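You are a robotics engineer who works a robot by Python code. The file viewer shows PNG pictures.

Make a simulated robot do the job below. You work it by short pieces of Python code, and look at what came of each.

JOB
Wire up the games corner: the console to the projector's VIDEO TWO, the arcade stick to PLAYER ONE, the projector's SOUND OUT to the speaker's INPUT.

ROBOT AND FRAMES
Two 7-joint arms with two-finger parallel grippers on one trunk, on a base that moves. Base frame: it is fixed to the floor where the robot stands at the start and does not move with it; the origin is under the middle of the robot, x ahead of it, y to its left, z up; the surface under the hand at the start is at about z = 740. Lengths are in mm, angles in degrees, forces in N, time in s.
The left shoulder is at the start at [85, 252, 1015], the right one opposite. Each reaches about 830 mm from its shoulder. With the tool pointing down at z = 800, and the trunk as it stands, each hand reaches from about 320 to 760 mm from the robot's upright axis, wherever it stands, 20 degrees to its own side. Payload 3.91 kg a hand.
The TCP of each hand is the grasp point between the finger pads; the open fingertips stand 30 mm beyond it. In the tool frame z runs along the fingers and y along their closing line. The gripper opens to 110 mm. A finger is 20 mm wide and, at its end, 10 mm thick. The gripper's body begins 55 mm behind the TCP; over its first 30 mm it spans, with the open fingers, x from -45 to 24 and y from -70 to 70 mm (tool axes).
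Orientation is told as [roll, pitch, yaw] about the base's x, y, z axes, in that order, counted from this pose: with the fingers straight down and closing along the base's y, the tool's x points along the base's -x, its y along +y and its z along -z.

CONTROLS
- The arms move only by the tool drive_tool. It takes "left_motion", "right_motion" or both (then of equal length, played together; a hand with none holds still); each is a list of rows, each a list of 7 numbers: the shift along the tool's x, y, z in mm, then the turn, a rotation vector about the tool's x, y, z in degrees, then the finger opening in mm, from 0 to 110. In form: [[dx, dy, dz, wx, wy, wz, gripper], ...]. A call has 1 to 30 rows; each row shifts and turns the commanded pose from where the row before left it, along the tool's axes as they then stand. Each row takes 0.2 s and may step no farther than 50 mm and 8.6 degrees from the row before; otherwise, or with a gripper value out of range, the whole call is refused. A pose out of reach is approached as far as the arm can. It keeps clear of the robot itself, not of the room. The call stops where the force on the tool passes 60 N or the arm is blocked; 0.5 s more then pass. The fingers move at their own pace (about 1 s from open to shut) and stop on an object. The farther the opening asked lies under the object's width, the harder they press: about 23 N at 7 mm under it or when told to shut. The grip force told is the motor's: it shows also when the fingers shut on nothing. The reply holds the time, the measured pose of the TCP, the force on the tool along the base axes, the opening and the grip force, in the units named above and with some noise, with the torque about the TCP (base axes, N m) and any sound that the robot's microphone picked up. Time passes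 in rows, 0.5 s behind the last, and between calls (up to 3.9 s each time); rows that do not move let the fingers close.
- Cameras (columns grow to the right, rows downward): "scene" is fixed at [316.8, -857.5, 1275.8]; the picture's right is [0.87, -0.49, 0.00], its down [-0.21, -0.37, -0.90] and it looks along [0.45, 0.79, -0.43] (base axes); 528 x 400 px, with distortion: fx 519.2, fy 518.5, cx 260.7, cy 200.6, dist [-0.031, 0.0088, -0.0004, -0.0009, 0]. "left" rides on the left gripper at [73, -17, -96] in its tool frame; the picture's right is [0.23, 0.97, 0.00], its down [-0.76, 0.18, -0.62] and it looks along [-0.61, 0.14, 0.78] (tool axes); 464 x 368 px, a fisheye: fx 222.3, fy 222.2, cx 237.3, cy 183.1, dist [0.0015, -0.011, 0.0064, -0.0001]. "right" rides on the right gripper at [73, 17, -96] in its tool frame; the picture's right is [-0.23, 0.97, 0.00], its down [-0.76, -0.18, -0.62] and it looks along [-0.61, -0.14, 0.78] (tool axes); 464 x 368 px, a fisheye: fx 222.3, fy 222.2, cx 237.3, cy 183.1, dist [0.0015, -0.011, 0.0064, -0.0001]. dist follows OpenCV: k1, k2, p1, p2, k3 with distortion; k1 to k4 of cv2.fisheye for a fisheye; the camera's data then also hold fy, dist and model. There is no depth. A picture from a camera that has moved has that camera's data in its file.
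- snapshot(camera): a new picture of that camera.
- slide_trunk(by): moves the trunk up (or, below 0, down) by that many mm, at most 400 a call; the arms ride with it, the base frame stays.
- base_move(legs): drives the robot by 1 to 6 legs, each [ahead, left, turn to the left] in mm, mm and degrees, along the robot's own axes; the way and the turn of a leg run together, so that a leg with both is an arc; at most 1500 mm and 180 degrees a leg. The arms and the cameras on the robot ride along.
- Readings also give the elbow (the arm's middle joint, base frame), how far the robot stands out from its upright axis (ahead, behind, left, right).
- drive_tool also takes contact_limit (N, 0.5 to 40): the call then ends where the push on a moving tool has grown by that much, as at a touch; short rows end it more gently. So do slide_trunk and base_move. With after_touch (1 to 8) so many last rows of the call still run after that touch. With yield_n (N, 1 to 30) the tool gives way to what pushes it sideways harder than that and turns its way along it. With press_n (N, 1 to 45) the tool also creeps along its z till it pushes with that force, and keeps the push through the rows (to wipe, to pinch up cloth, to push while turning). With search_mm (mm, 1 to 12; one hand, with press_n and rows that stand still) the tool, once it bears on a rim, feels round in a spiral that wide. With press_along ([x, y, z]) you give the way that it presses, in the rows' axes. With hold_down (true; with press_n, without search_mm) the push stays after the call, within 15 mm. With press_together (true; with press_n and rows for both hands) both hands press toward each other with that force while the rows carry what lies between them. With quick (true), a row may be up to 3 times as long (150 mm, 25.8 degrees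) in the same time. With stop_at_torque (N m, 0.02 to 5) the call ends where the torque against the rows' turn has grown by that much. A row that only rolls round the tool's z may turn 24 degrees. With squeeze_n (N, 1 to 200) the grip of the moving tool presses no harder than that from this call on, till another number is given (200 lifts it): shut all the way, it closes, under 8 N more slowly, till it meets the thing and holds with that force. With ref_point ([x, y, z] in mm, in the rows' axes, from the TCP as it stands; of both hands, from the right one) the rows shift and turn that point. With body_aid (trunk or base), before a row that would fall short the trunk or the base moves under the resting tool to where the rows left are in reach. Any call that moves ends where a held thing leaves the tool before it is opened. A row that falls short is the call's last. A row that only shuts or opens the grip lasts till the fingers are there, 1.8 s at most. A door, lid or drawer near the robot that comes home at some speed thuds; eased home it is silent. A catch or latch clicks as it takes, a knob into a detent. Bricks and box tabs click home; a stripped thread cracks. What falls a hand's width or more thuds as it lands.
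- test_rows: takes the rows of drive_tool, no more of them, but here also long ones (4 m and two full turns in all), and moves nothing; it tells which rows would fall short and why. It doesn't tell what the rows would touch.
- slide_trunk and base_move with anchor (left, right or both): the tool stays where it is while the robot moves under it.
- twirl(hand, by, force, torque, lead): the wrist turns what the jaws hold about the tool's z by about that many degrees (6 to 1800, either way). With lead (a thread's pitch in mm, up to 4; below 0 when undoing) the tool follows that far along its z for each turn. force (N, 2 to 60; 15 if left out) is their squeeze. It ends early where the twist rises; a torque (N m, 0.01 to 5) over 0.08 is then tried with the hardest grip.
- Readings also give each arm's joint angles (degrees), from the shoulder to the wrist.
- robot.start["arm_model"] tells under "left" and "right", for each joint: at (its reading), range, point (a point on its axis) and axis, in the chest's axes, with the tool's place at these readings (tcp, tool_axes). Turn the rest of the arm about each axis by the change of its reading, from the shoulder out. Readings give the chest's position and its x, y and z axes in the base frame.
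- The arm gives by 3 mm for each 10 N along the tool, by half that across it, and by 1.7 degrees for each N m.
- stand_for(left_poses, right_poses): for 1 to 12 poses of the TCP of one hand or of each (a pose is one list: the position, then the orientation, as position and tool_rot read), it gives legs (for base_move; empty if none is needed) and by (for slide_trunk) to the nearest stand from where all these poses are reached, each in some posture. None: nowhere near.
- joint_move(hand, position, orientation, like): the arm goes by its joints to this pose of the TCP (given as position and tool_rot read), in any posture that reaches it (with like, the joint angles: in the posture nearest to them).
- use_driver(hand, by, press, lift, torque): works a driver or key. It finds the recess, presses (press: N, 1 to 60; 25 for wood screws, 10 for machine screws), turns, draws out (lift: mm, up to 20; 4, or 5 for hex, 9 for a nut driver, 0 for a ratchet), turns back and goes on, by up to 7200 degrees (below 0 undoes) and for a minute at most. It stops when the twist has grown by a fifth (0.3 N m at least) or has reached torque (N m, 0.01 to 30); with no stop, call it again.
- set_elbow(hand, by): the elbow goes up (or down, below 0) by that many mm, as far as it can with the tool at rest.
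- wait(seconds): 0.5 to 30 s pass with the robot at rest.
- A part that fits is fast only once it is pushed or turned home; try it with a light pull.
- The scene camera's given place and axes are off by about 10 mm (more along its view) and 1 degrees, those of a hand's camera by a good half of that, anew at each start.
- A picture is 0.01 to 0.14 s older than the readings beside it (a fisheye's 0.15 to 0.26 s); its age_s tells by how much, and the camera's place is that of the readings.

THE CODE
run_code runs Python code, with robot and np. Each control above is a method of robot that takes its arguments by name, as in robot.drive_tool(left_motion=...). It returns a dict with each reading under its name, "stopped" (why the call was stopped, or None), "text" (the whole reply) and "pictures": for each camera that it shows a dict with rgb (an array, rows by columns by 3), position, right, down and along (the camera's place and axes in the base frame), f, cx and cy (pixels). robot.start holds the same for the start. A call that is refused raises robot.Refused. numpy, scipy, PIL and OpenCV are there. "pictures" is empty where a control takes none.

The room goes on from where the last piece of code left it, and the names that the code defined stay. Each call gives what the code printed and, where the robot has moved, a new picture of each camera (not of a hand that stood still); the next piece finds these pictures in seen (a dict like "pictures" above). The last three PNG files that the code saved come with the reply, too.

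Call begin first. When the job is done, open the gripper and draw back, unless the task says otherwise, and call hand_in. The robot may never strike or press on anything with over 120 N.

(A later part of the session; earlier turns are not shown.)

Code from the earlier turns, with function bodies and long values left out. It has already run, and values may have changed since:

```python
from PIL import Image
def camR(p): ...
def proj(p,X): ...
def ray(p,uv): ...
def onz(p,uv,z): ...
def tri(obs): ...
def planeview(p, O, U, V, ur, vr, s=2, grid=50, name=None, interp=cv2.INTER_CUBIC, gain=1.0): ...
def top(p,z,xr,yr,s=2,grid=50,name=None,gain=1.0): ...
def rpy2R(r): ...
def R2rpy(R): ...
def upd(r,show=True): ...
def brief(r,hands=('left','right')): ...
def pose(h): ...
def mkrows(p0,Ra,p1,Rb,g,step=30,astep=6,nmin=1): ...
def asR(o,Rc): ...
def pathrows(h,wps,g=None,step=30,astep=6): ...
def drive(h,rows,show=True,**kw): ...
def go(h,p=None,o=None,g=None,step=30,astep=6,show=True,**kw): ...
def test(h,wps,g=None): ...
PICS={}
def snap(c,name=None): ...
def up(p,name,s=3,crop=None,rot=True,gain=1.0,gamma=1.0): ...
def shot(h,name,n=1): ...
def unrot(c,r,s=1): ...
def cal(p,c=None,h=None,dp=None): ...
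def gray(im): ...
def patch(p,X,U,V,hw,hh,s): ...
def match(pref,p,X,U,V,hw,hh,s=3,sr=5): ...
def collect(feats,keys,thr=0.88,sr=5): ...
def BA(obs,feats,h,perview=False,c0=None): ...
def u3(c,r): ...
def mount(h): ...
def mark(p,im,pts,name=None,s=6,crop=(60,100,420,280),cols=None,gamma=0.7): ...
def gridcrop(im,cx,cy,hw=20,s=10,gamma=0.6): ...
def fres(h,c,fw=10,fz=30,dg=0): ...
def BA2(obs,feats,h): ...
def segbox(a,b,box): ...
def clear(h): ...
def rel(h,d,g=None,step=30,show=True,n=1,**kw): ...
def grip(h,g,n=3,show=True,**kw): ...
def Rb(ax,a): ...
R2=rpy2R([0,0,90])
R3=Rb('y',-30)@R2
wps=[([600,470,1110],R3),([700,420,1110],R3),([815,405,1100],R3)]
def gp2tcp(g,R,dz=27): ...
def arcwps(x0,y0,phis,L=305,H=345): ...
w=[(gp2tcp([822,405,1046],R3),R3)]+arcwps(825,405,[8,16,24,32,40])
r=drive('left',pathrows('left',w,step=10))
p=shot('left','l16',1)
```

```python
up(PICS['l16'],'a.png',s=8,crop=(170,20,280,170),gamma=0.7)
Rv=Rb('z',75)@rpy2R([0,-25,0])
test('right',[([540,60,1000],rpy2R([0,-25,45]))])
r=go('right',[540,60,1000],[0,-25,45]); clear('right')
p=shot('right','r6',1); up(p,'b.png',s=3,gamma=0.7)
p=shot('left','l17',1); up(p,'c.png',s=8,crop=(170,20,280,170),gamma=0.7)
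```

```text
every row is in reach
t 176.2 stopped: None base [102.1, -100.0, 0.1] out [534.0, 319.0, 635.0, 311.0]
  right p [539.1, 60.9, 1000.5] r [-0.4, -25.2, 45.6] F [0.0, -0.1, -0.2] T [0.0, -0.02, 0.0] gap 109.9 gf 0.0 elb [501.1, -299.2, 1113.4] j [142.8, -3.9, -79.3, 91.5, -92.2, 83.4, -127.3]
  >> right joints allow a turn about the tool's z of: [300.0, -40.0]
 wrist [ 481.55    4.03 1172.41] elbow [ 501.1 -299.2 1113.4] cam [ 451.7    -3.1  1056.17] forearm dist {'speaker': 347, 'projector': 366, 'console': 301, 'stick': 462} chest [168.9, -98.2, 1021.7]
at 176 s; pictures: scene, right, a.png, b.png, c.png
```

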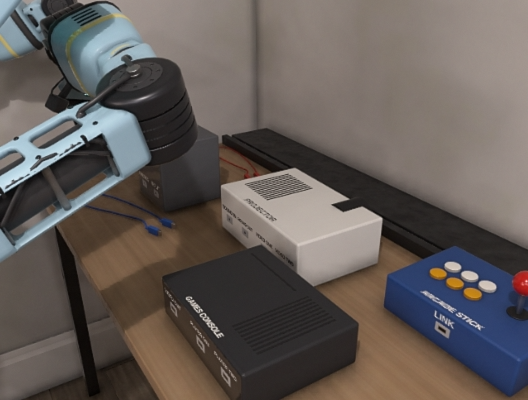

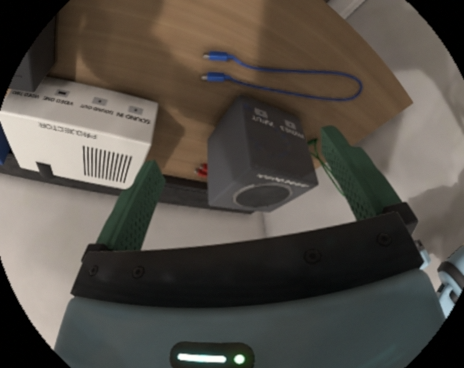

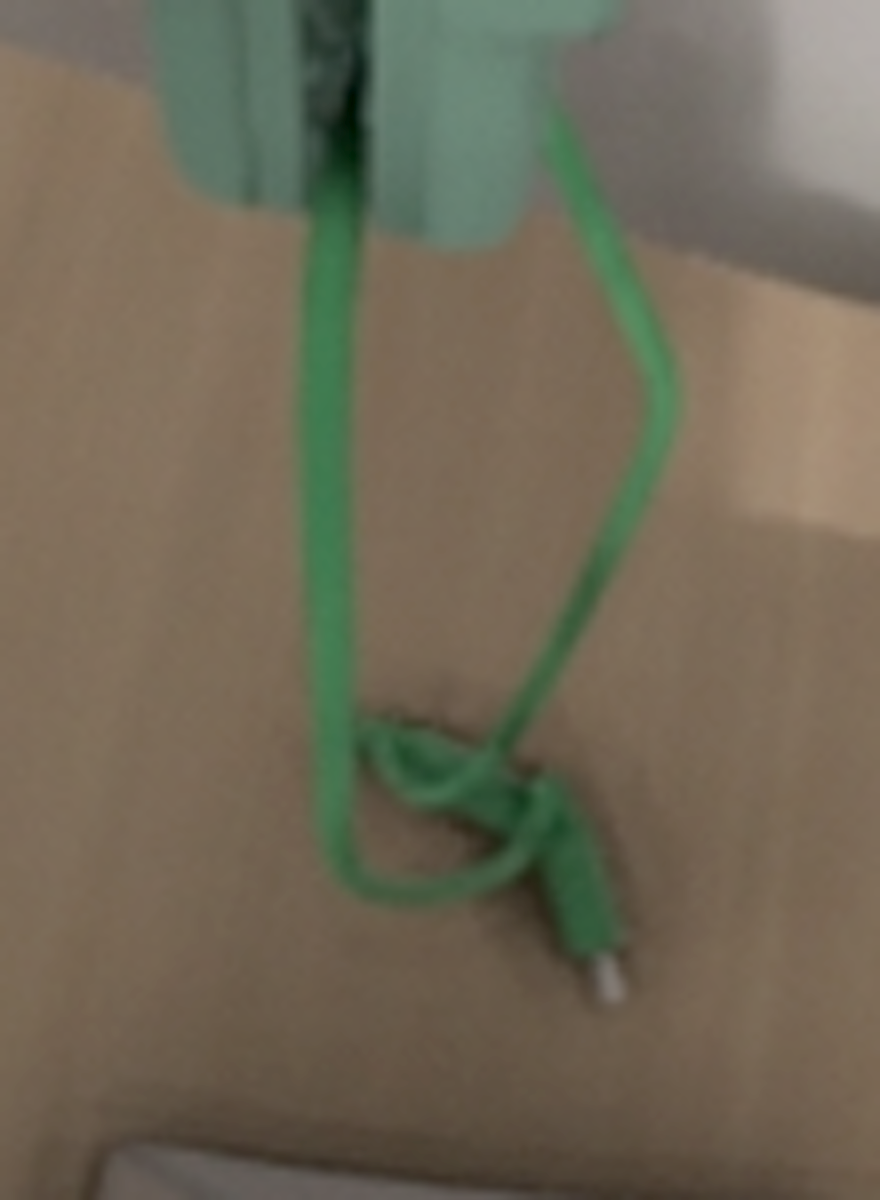

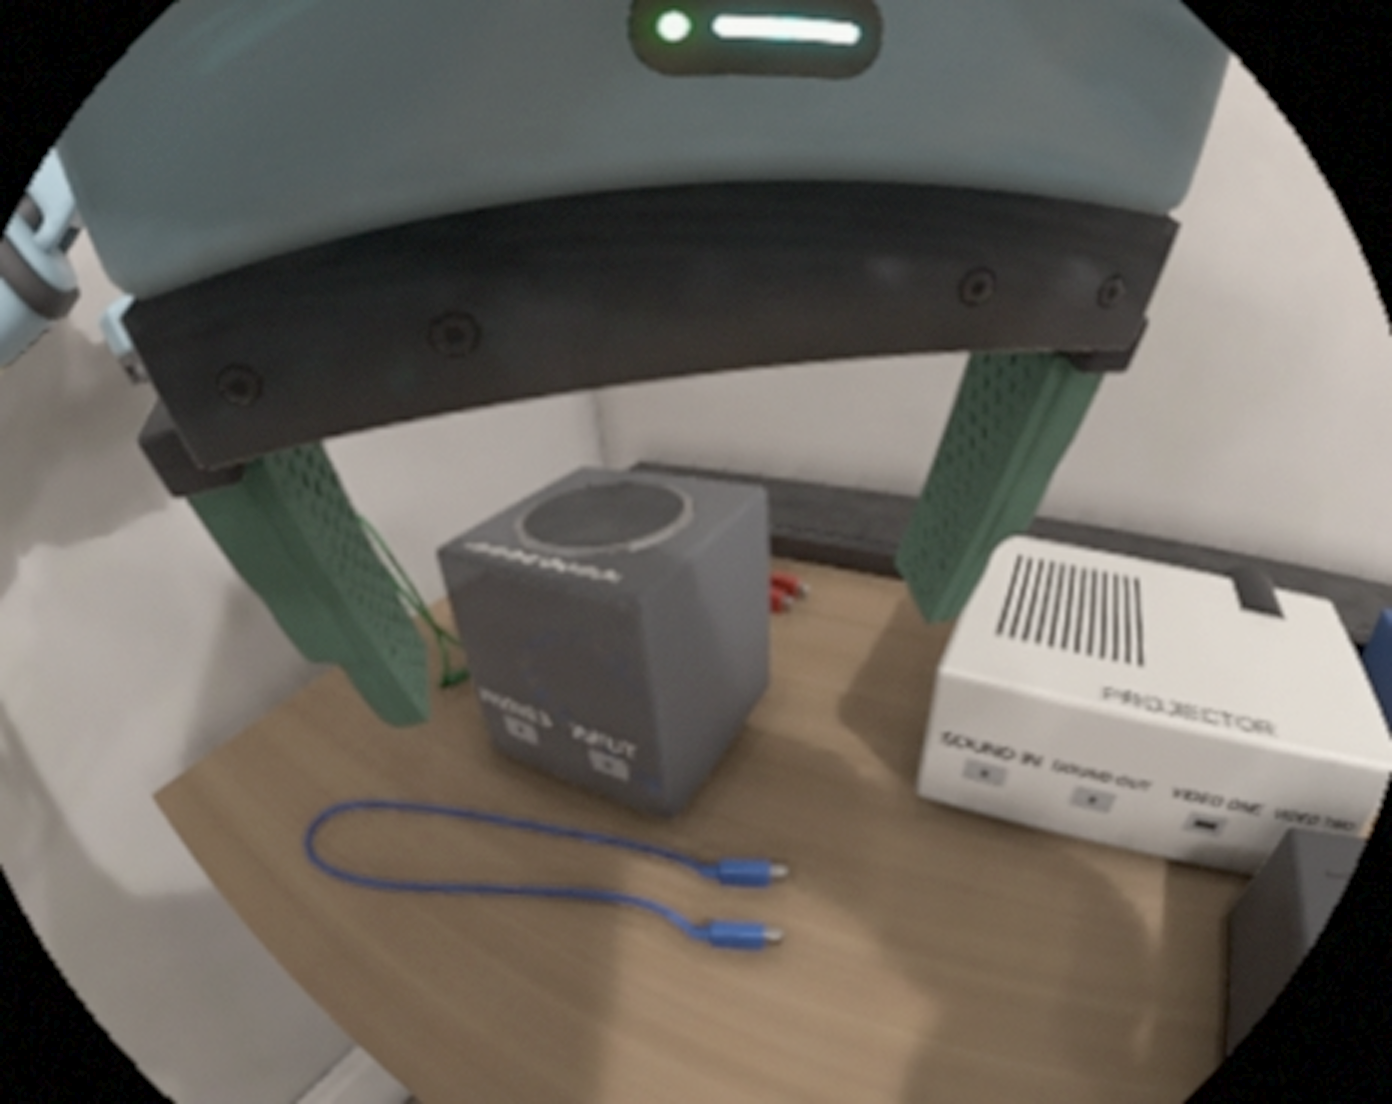

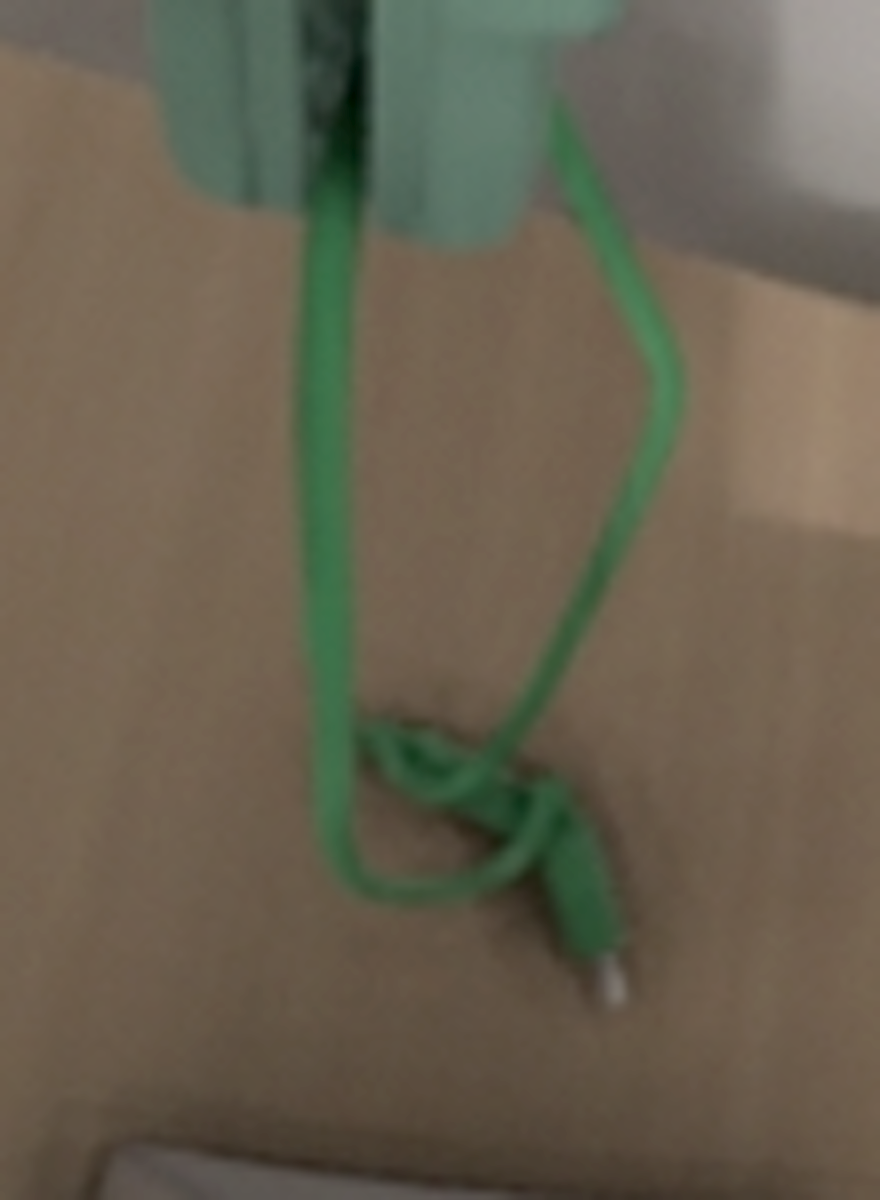

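```python
r=go('right',[560,-200,1050],[0,-25,20],show=False)
r=go('left',[525,410,910],Rb('y',-8)@R2,step=10)
p=shot('left','l18',1); up(p,'a.png',s=2,gamma=0.7)
r=go('left',[485,415,835],R2,step=10); clear('left')
p=shot('left','l19',1); up(p,'b.png',s=2,gamma=0.7)
```

```text
t 181.5 stopped: None base [102.1, -100.0, 0.1] out [501.0, 319.0, 647.0, 493.0]
  left p [525.9, 410.6, 910.4] r [-7.9, -0.2, 89.8] F [-0.4, -0.3, 0.3] T [-0.03, -0.02, -0.01] gap 3.3 gf 23.2 elb [209.9, 487.4, 1018.6] j [130.2, 90.6, -79.7, 110.4, 92.6, -97.0, 109.7]
  >> left joints allow a turn about the tool's z of: [280.0, -60.0]
t 184.0 stopped: None base [102.1, -100.0, 0.1] out [501.0, 319.0, 648.0, 493.0]
  left p [485.7, 413.7, 836.3] r [0.0, 0.1, 90.0] F [-0.1, -1.0, -0.7] T [-0.01, -0.02, 0.0] gap 3.3 gf 22.4 elb [186.7, 489.2, 1010.7] j [122.4, 95.3, -84.6, 114.5, 91.4, -92.3, 109.3]
  >> left joints allow a turn about the tool's z of: [280.0, -60.0]
 wrist [ 485.7   414.03 1026.3 ] elbow [ 186.7  489.2 1010.7] cam [502.7  340.87 932.43] forearm dist {'speaker': 217, 'projector': 484, 'console': 620, 'stick': 872} chest [169.9, -99.4, 1021.0]
at 184 s; pictures: scene, right, left, a.png, b.png
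```

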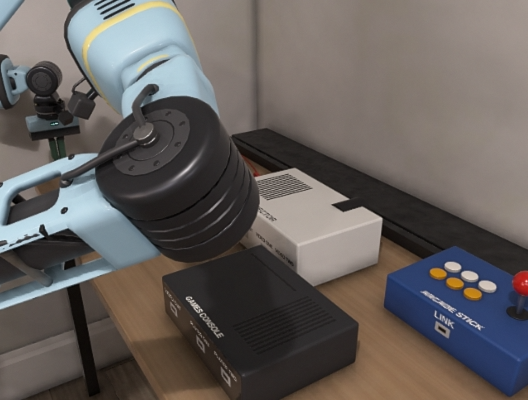

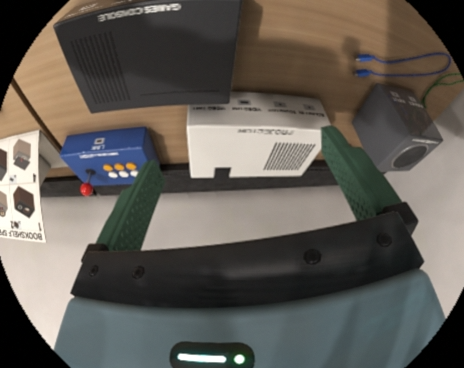

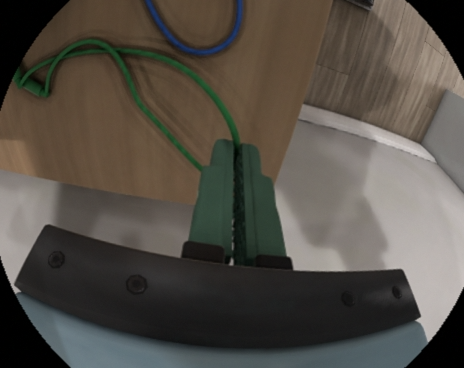

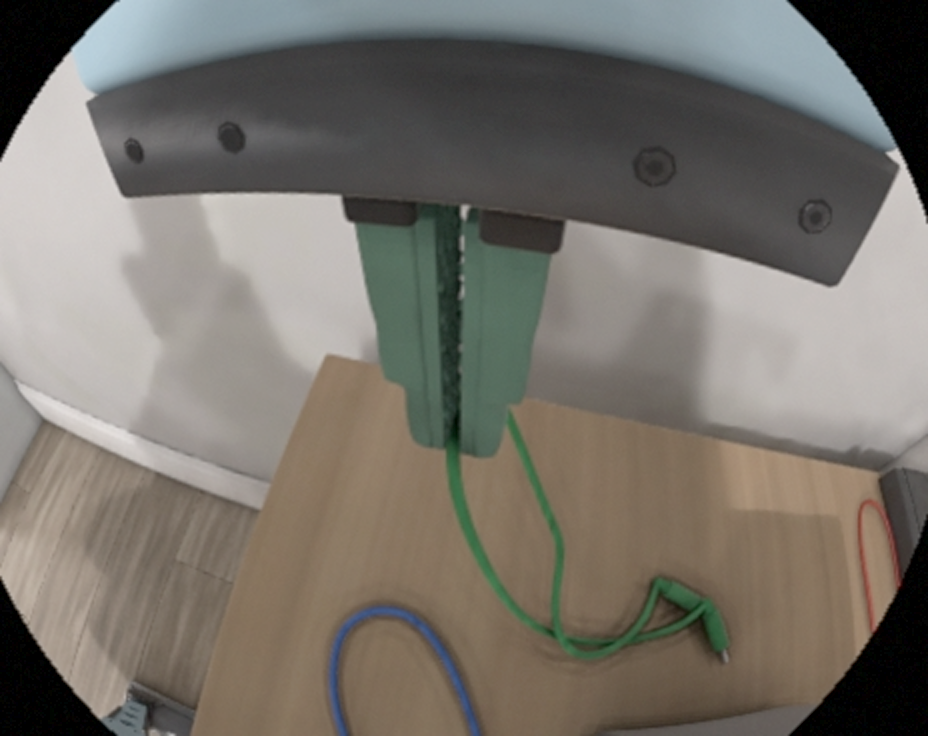

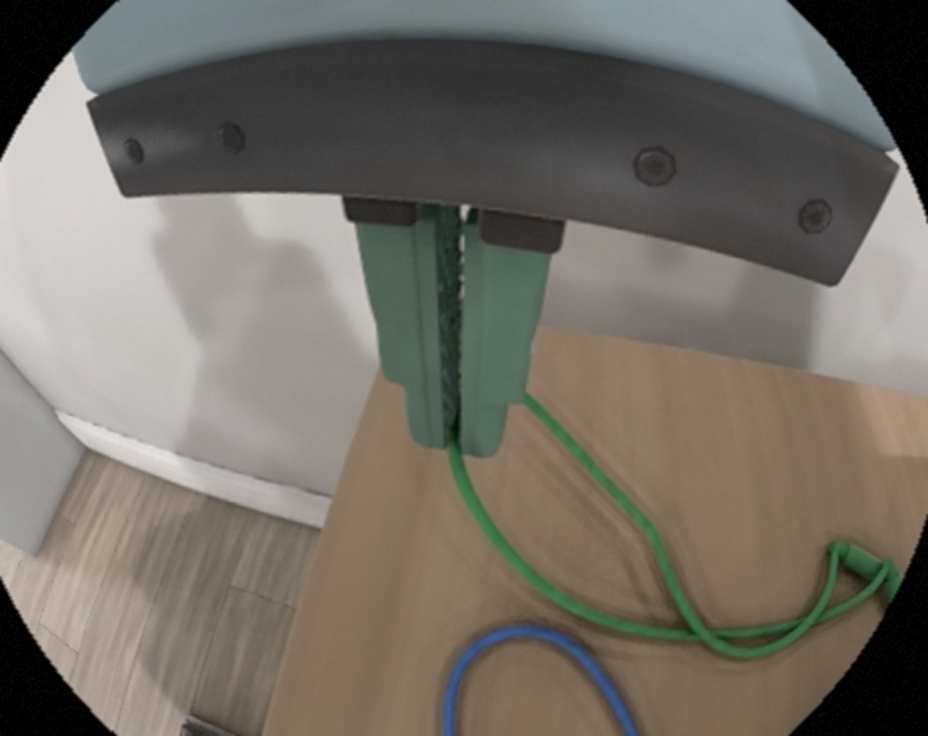

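```python
r=go('left',[472,425,773],R2,step=8)
grip('left',16,3)
r=rel('left',[0,0,30],step=8,show=False)
r=go('left',[520,380,960],[0,0,45],g=40,astep=8); clear('left')
p=shot('left','l20',2); up(p,'a.png',s=2,gamma=0.7)
top(cal(p),743,(400,800),(200,560),3,50,'b.png',gain=1.3);
```

```text
t 186.2 stopped: None base [102.1, -100.0, 0.1] out [501.0, 319.0, 646.0, 494.0]
  left p [471.5, 425.9, 772.2] r [-0.1, 0.0, 90.1] F [-0.7, 0.5, -0.4] T [-0.02, -0.05, -0.02] gap 3.3 gf 23.6 elb [172.1, 484.5, 1016.8] j [114.9, 97.2, -90.2, 114.2, 87.0, -80.2, 107.3]
  >> left joints allow a turn about the tool's z of: [280.0, -60.0]
t 187.1 stopped: None base [102.2, -100.0, 0.1] out [501.0, 319.0, 646.0, 494.0]
  left p [471.4, 425.9, 772.2] r [0.2, -0.1, 90.1] F [0.5, -0.3, -0.8] T [0.01, 0.01, -0.01] gap 16.1 gf 0.0 elb [173.5, 486.5, 1018.7] j [114.9, 97.1, -90.2, 114.1, 86.9, -80.5, 107.4]
  >> left joints allow a turn about the tool's z of: [280.0, -60.0]
t 190.2 stopped: None base [102.1, -100.0, 0.1] out [501.0, 318.0, 645.0, 494.0]
  left p [520.3, 378.9, 960.0] r [-0.1, -0.3, 44.7] F [-0.1, 0.4, -0.3] T [0.03, 0.03, 0.01] gap 40.3 gf 0.1 elb [255.2, 478.6, 1032.7] j [126.1, 82.9, -68.1, 108.0, 97.5, -111.8, 71.4]
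  >> left joints allow a turn about the tool's z of: [240.0, -100.0]
 wrist [ 519.36  378.44 1150.  ] elbow [ 255.2  478.6 1032.7] cam [ 479.89  315.23 1055.65] forearm dist {'speaker': 275, 'projector': 504, 'console': 641, 'stick': 867} chest [166.8, -99.4, 1030.3]
at 190 s; pictures: scene, left, a.png, b.png
```

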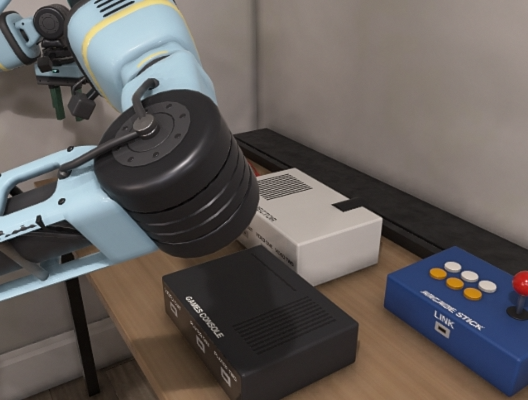

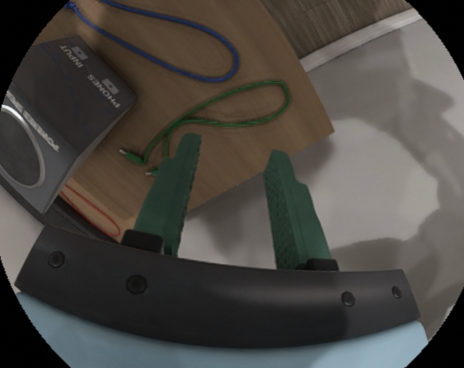

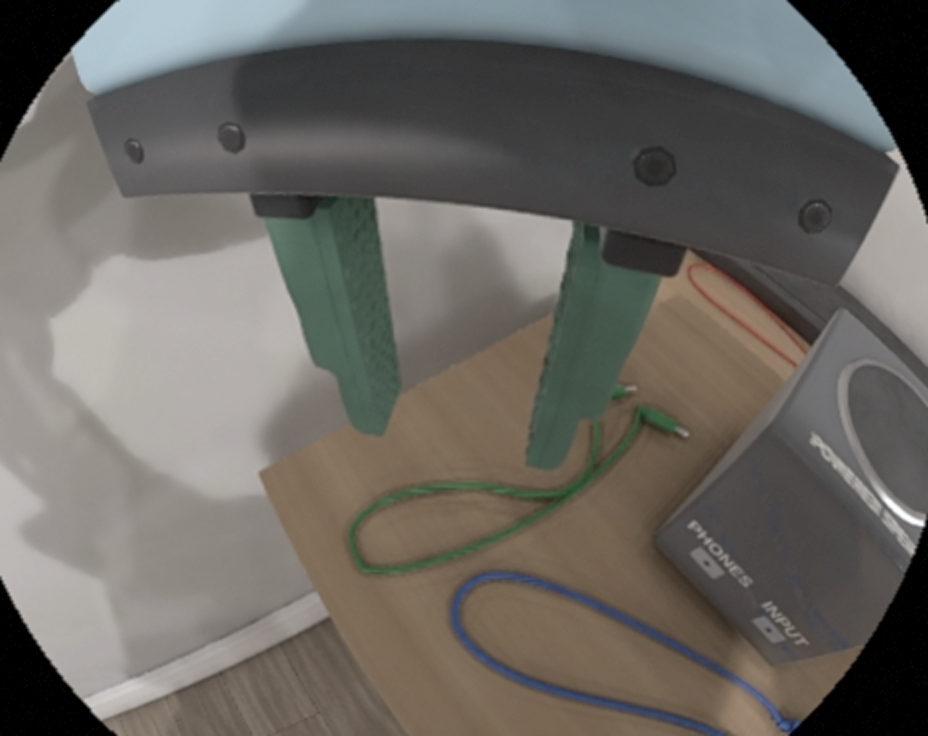

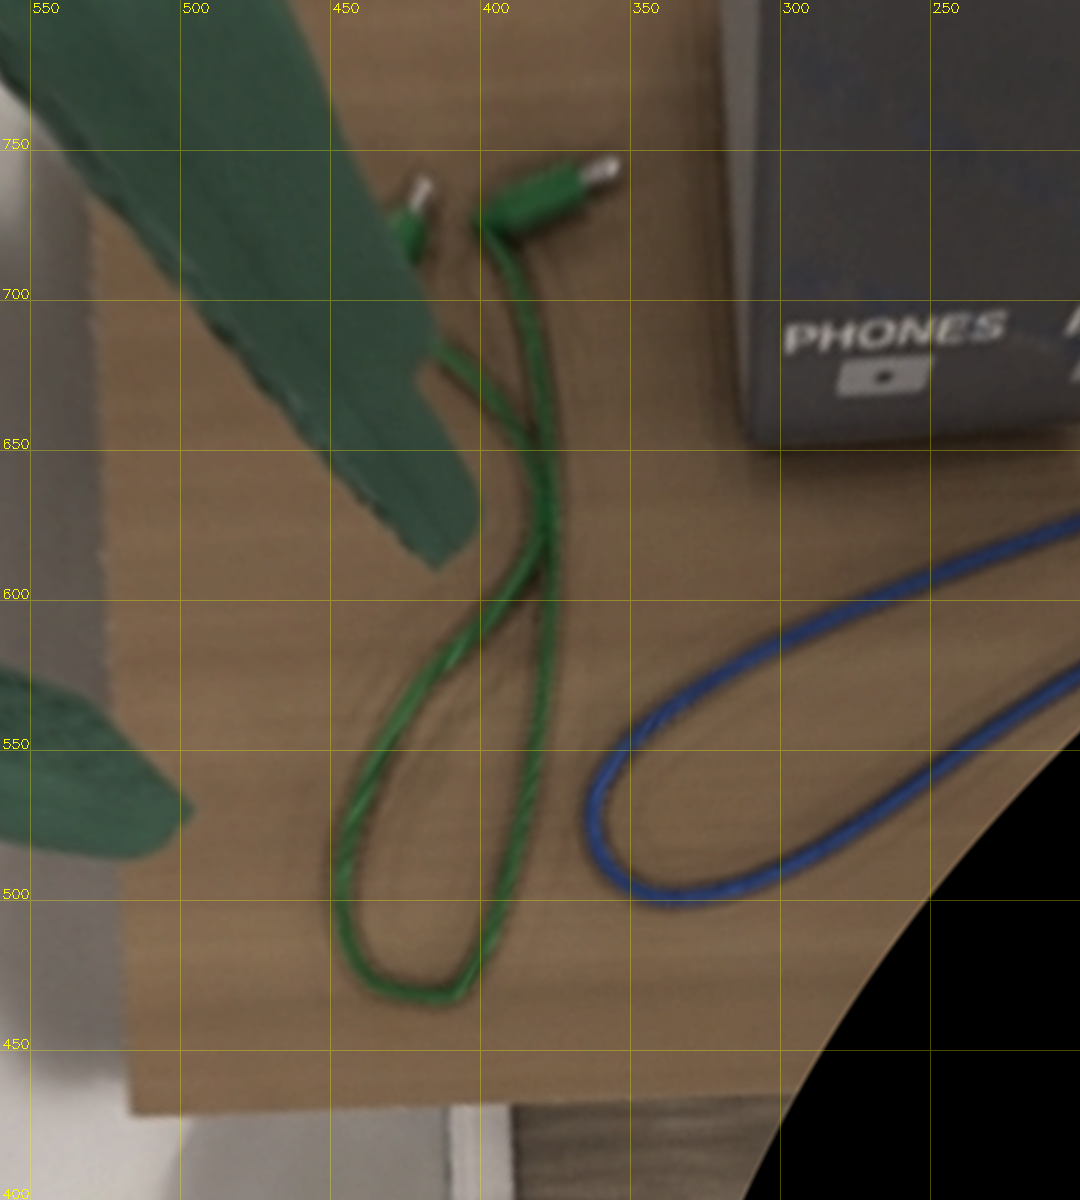

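```python
PICS['r1']['hand']='right'
r=go('left',[520,300,1020],[0,-15,0],g=40,astep=8,show=False)
r=go('right',[640,-170,1000],[0,0,0],g=110,astep=8,show=False)
p=shot('right','top0',2)
a=top(cal(p),811,(500,760),(-460,-140),3,20,gain=1.5)
b=top(cal(PICS['r1']),811,(500,760),(-460,-140),3,20,gain=1.5)
Image.fromarray(np.hstack([a,b])).save('a.png')
top(cal(p),841,(720,960),(-280,80),3,20,'b.png',gain=1.0);
test('right',[([617,-135,900],[0,0,-88]),([617,-135,782],[0,0,-88]),([617,-210,782],[0,0,-88])],g=80)
```

```text
every row is in reach
at 194 s; pictures: scene, right, left, a.png, b.png
```

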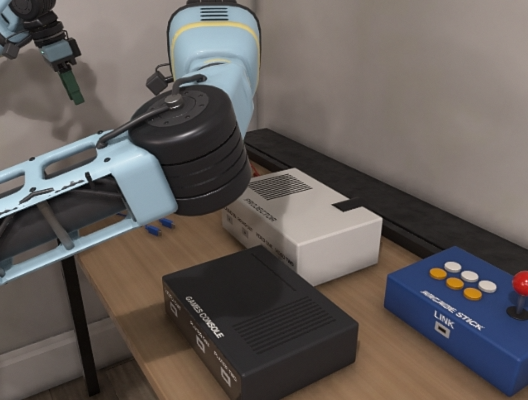

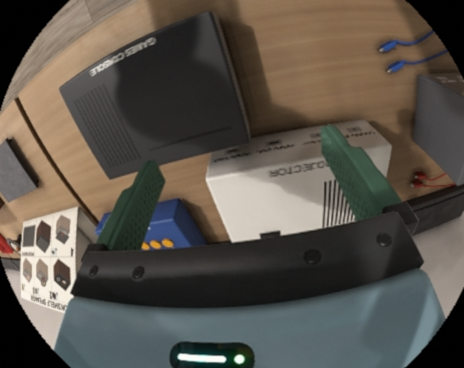

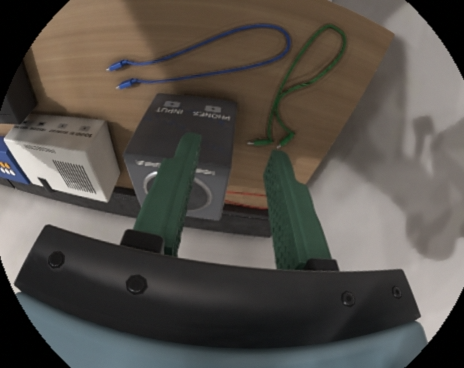

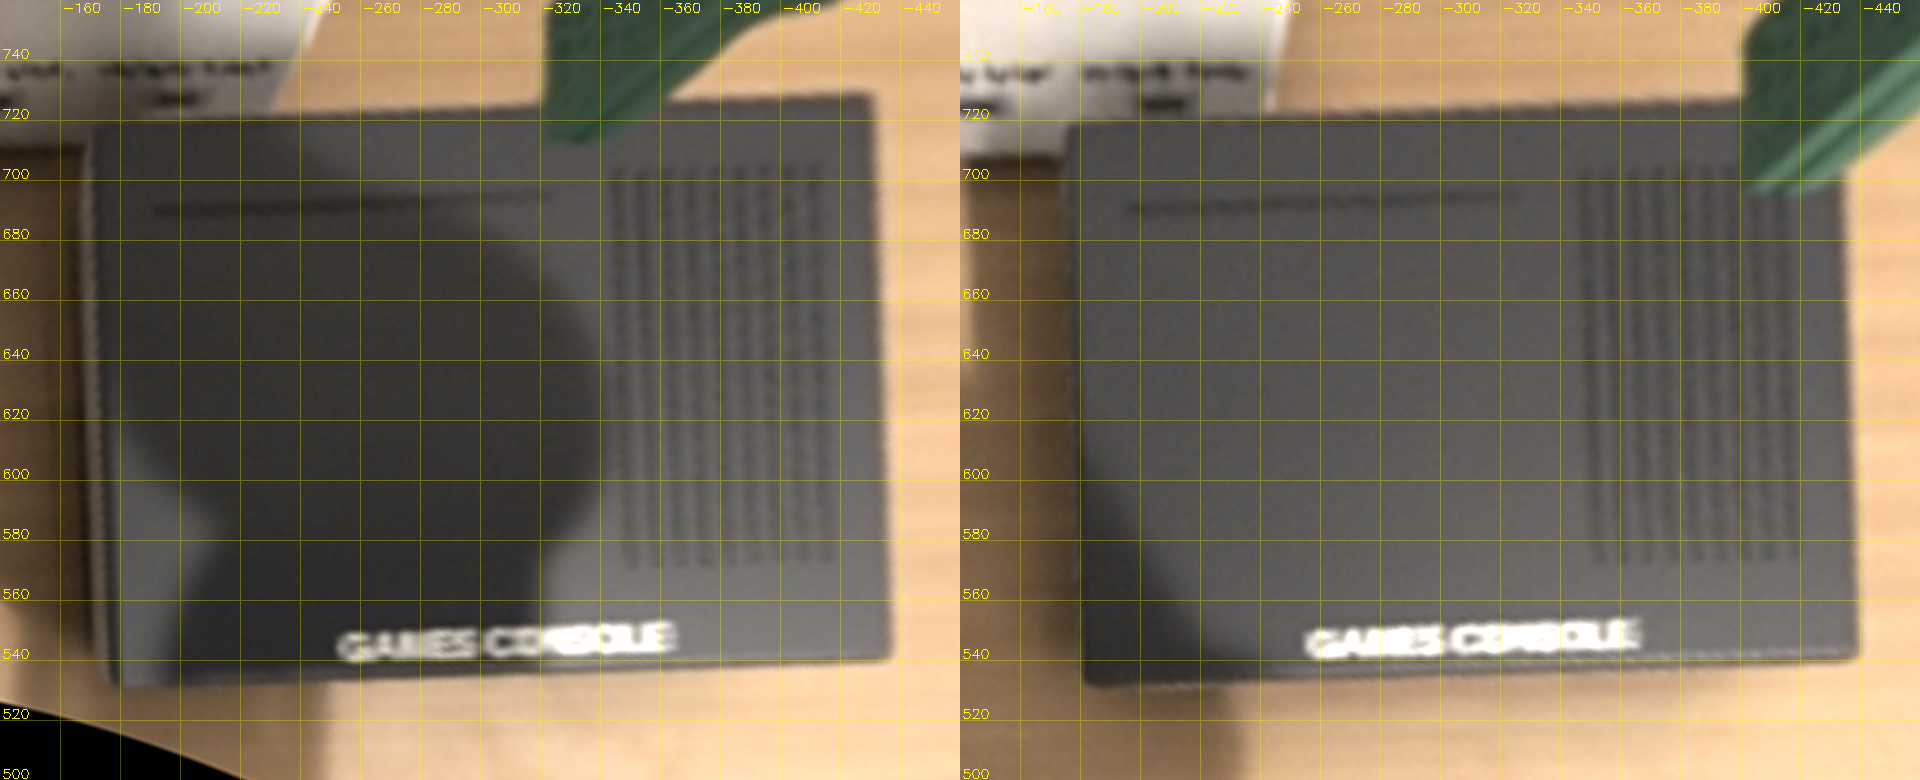

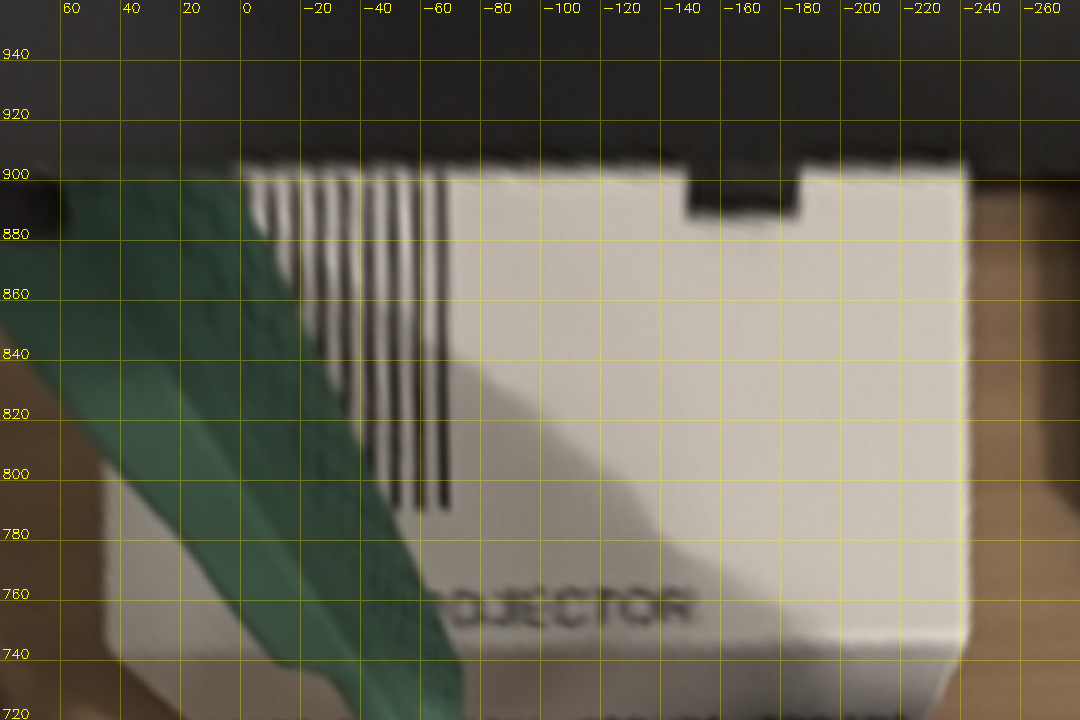

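```python
CON0=np.array([629.5,-305]); PRJ0=np.array([840,-99])
r=go('right',[624,-140,900],[0,0,-88],g=80,astep=8,show=False)
r=go('right',[624,-150,782],[0,0,-88],step=15); clear('right')
r=rel('right',[0.7,-22,0],step=2,contact_limit=4)
```

```text
t 198.4 stopped: None base [102.2, -100.0, 0.1] out [582.0, 319.0, 644.0, 399.0]
  right p [623.3, -150.0, 779.3] r [0.1, 0.0, -87.7] F [0.2, -0.3, 0.6] T [0.05, 0.02, 0.01] gap 80.1 gf 0.0 elb [508.4, -431.6, 1023.8] j [127.0, 19.0, -100.3, 92.7, -88.5, 80.2, -19.0]
  >> right joints allow a turn about the tool's z of: [190.0, -150.0]
 wrist [ 622.97 -150.01  969.3 ] elbow [ 508.4 -431.6 1023.8] cam [637.19 -76.38 875.33] forearm dist {'speaker': 321, 'projector': 174, 'console': 157, 'stick': 332} chest [168.6, -99.4, 1027.6]
t 200.7 stopped: stopped in row 9 (right hand): the force on the tool changed by as much as was asked; the commanded pose now lies on the row's line, as far along as the tool got base [102.1, -100.0, 0.1] out [581.0, 319.0, 644.0, 410.0]
  right p [625.2, -162.2, 780.1] r [0.0, 0.0, -87.6] F [0.3, 0.7, 0.3] T [0.0, -0.02, -0.07] gap 80.1 gf 0.0 elb [504.9, -443.2, 1025.9] j [127.7, 20.8, -101.3, 94.0, -88.1, 79.5, -19.5]
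  >> right joints allow a turn about the tool's z of: [190.0, -150.0]
  >> stopped in row 9 (right hand): the force on the tool changed by as much as was asked; the commanded pose now lies on the row's line, as far along as the tool got
at 201 s; pictures: scene, right
```

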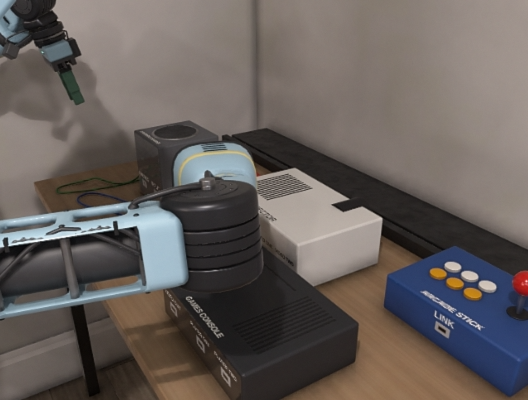

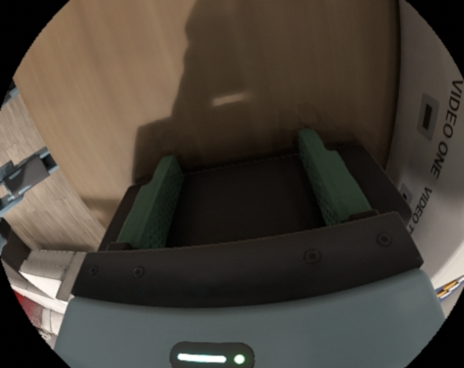

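```python
r=rel('right',[0,-15,0],step=1.5,contact_limit=30)
```

```text
t 203.1 stopped: None base [102.1, -100.0, 0.1] out [580.0, 319.0, 646.0, 418.0]
  right p [623.9, -170.2, 782.0] r [0.4, 0.0, -87.6] F [-1.0, 18.0, 0.1] T [-0.29, -0.17, -0.25] gap 80.1 gf 0.0 elb [505.5, -449.2, 1025.5] j [127.9, 22.4, -101.4, 95.4, -88.5, 79.4, -19.8]
  >> right joints allow a turn about the tool's z of: [190.0, -150.0]
at 203 s; pictures: scene, right
```

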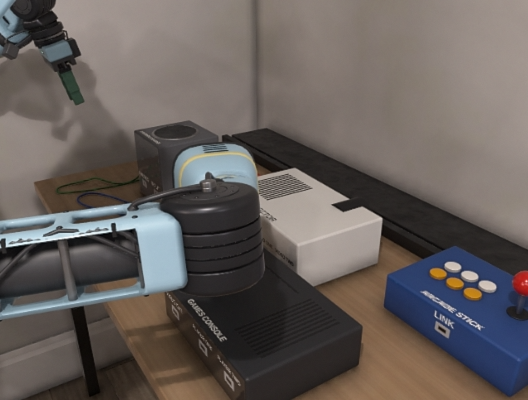

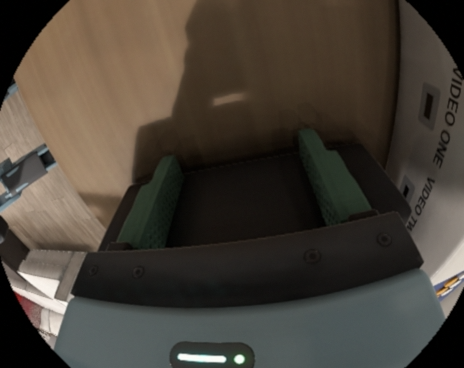

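```python
r=rel('right',[0,-33,0],step=2,contact_limit=20)
r=rel('right',[0,25,0],step=8,show=False)
r=go('right',[624,-170,900],[0,0,-88],show=False)
r=go('right',[640,-200,1000],[0,0,0],g=110,astep=8,show=False)
p=shot('right','top1',2)
a=top(cal(p),811,(500,760),(-500,-140),3,20,'a.png',gain=1.5)
```

```text
t 205.5 stopped: stopped in row 10 (right hand): the force on the tool changed by as much as was asked; the commanded pose now lies on the row's line, as far along as the tool got base [102.2, -100.3, 0.1] out [581.0, 319.0, 645.0, 432.0]
  right p [622.9, -186.3, 780.7] r [-0.1, 0.0, -87.5] F [-0.8, 1.8, -0.6] T [-0.01, 0.06, 0.05] gap 80.0 gf 0.0 elb [498.5, -464.2, 1026.6] j [127.7, 24.7, -101.3, 96.5, -88.5, 79.7, -21.0]
  >> right joints allow a turn about the tool's z of: [190.0, -150.0]
  >> stopped in row 10 (right hand): the force on the tool changed by as much as was asked; the commanded pose now lies on the row's line, as far along as the tool got
at 211 s; pictures: scene, right, a.png
```

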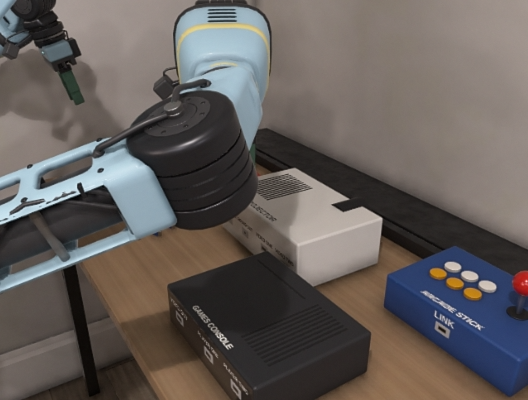

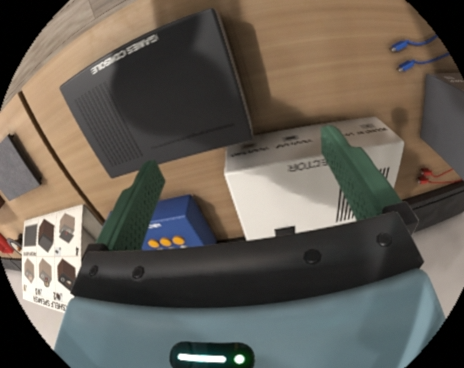

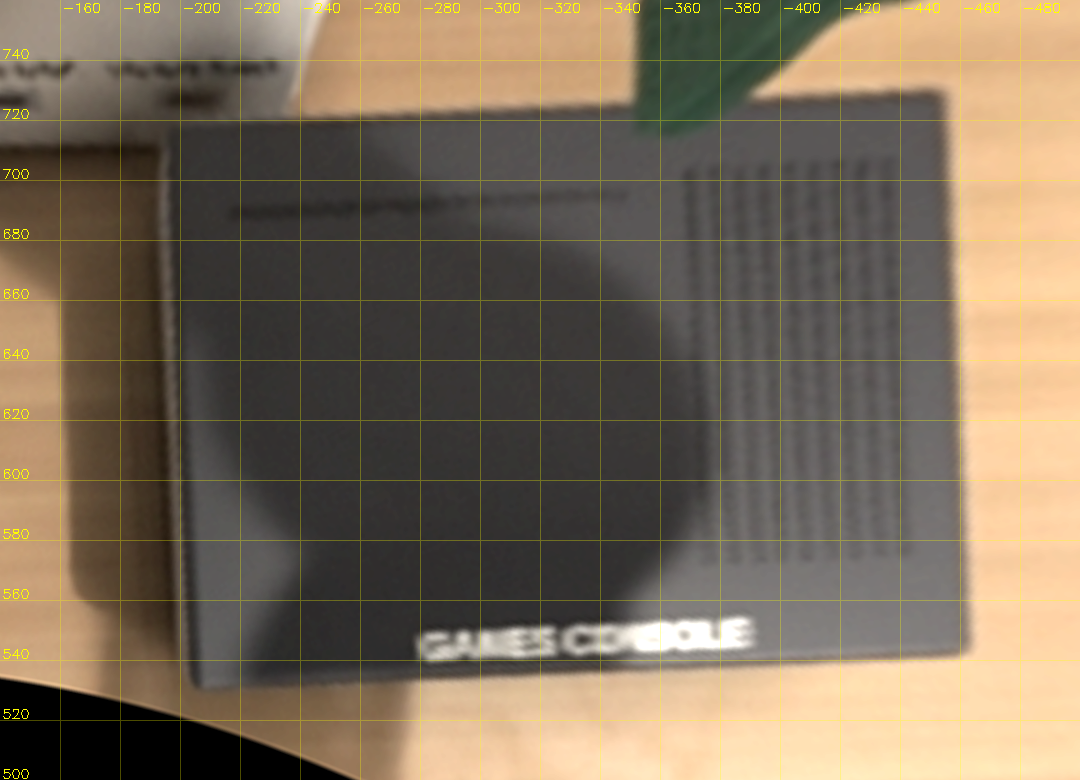

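```python
r=go('right',[624,-165,900],[0,0,-88],g=80,astep=8,show=False)
r=go('right',[624,-177,781],[0,0,-88],step=15,show=False)
r=rel('right',[0,-16,0],step=1.5,contact_limit=4)
y0=pose('right')[0][1]
r=rel('right',[0,-21,0],step=1.5,contact_limit=32)
print('moved',pose('right')[0][1]-y0)
r=rel('right',[0,25,0],step=8,show=False)
r=go('right',[624,-180,900],[0,0,-88],show=False)
r=go('right',[640,-200,1000],[0,0,0],g=110,astep=8,show=False)
p=shot('right','top2',2)
a=top(cal(p),811,(500,760),(-500,-140),3,20,'a.png',gain=1.5)
```

```text
t 218.1 stopped: stopped in row 9 (right hand): the force on the tool changed by as much as was asked; the commanded pose now lies on the row's line, as far along as the tool got base [102.1, -100.0, 0.1] out [582.0, 319.0, 645.0, 432.0]
  right p [625.5, -186.1, 780.5] r [0.1, 0.0, -87.4] F [0.5, 0.5, -0.1] T [-0.03, 0.02, 0.05] gap 79.9 gf 0.1 elb [500.6, -462.5, 1030.6] j [128.7, 24.5, -103.1, 96.3, -87.8, 78.2, -21.5]
  >> right joints allow a turn about the tool's z of: [190.0, -150.0]
  >> stopped in row 9 (right hand): the force on the tool changed by as much as was asked; the commanded pose now lies on the row's line, as far along as the tool got
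t 221.3 stopped: None base [102.1, -100.0, 0.1] out [580.0, 319.0, 646.0, 445.0]
  right p [624.1, -200.8, 781.0] r [0.2, 0.1, -87.1] F [0.9, 16.8, -0.5] T [-0.18, 0.44, 0.21] gap 79.9 gf 0.7 elb [495.6, -478.1, 1034.3] j [128.9, 27.0, -103.1, 98.1, -88.0, 78.3, -22.4]
  >> right joints allow a turn about the tool's z of: [190.0, -150.0]
moved -14.700000000000017
at 226 s; pictures: scene, a.png
```

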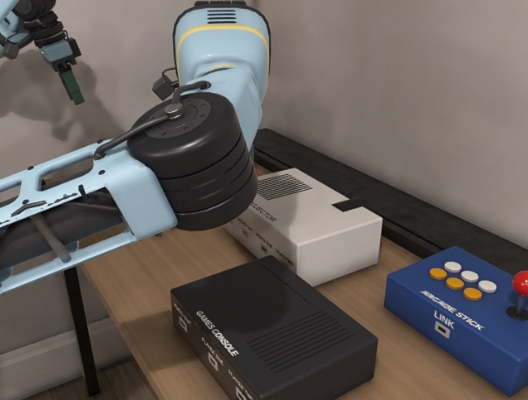

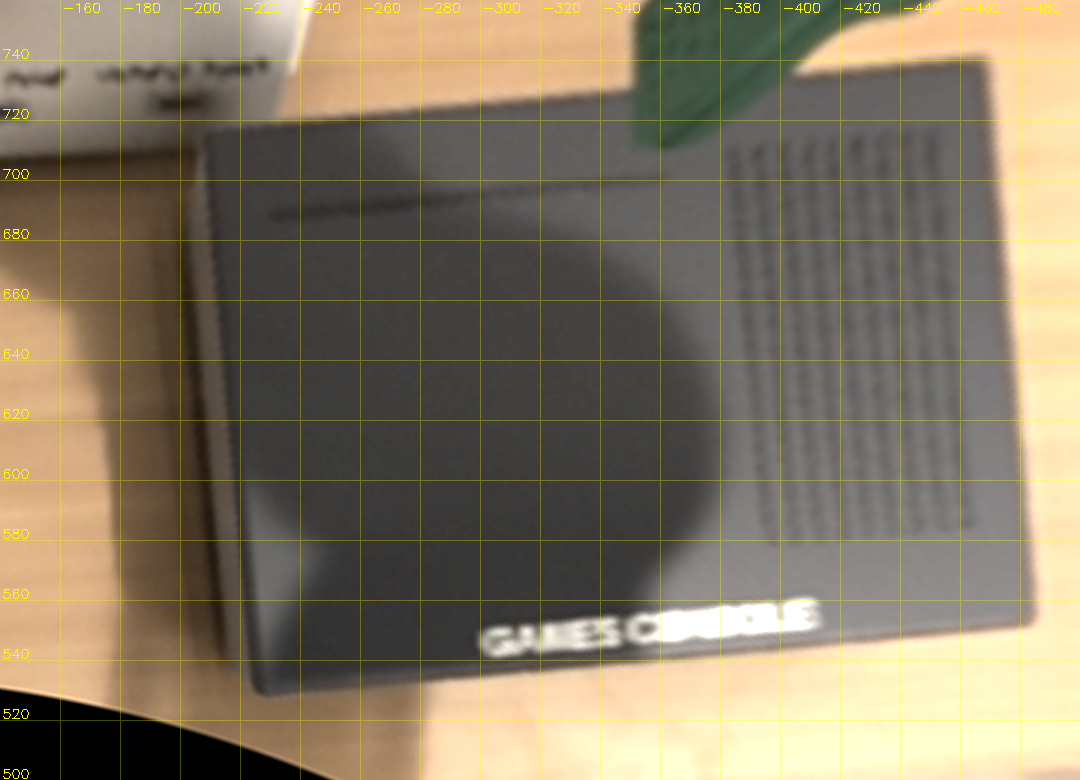

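```python
r=robot.base_move(legs=[[200,0,0]]); upd(r)
wps=[([838,-280,940],[0,0,-90]),([838,-275,803],[0,0,-90])]
test('right',wps+[([838,-215,803],[0,0,-90])],g=80)
r=go('right',*wps[0],g=80,astep=8); clear('right')
p=shot('right','top3',2); up(p,'a.png',s=2)
```

```text
t 228.4 stopped: None base [301.3, -98.9, 0.3] out [590.0, 319.0, 644.0, 426.0]
  left p [720.6, 300.9, 1021.5] r [0.0, -14.7, 0.3] F [1.2, -0.4, -0.8] T [0.04, 0.02, 0.01] gap 40.3 gf 0.0 elb [479.0, 472.4, 1038.8] j [130.2, 77.8, -58.3, 119.5, 99.6, -110.5, 43.0]
  right p [842.1, -199.4, 999.5] r [0.0, 0.1, -0.1] F [-0.1, 0.2, -0.1] T [-0.01, 0.01, -0.05] gap 110.1 gf 0.1 elb [687.3, -455.3, 1112.0] j [142.6, 23.5, -84.9, 85.6, -74.4, 103.1, -115.2]
every row is in reach
t 231.1 stopped: None base [301.7, -98.9, 0.3] out [592.0, 319.0, 644.0, 499.0]
  right p [837.8, -279.5, 939.5] r [-0.1, 0.1, -90.1] F [-0.1, 1.1, 0.0] T [-0.02, -0.01, 0.01] gap 79.7 gf 0.0 elb [658.5, -527.2, 1097.6] j [143.1, 37.3, -95.4, 96.7, -75.0, 94.0, -30.5]
  >> right joints allow a turn about the tool's z of: [210.0, -140.0]
 wrist [ 838.13 -279.83 1129.5 ] elbow [ 658.5 -527.2 1097.6] cam [ 855.09 -206.7  1035.6 ] forearm dist {'speaker': 497, 'projector': 289, 'console': 295, 'stick': 312} chest [370.3, -99.4, 1026.2]
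at 231 s; pictures: scene, right, left, a.png
```

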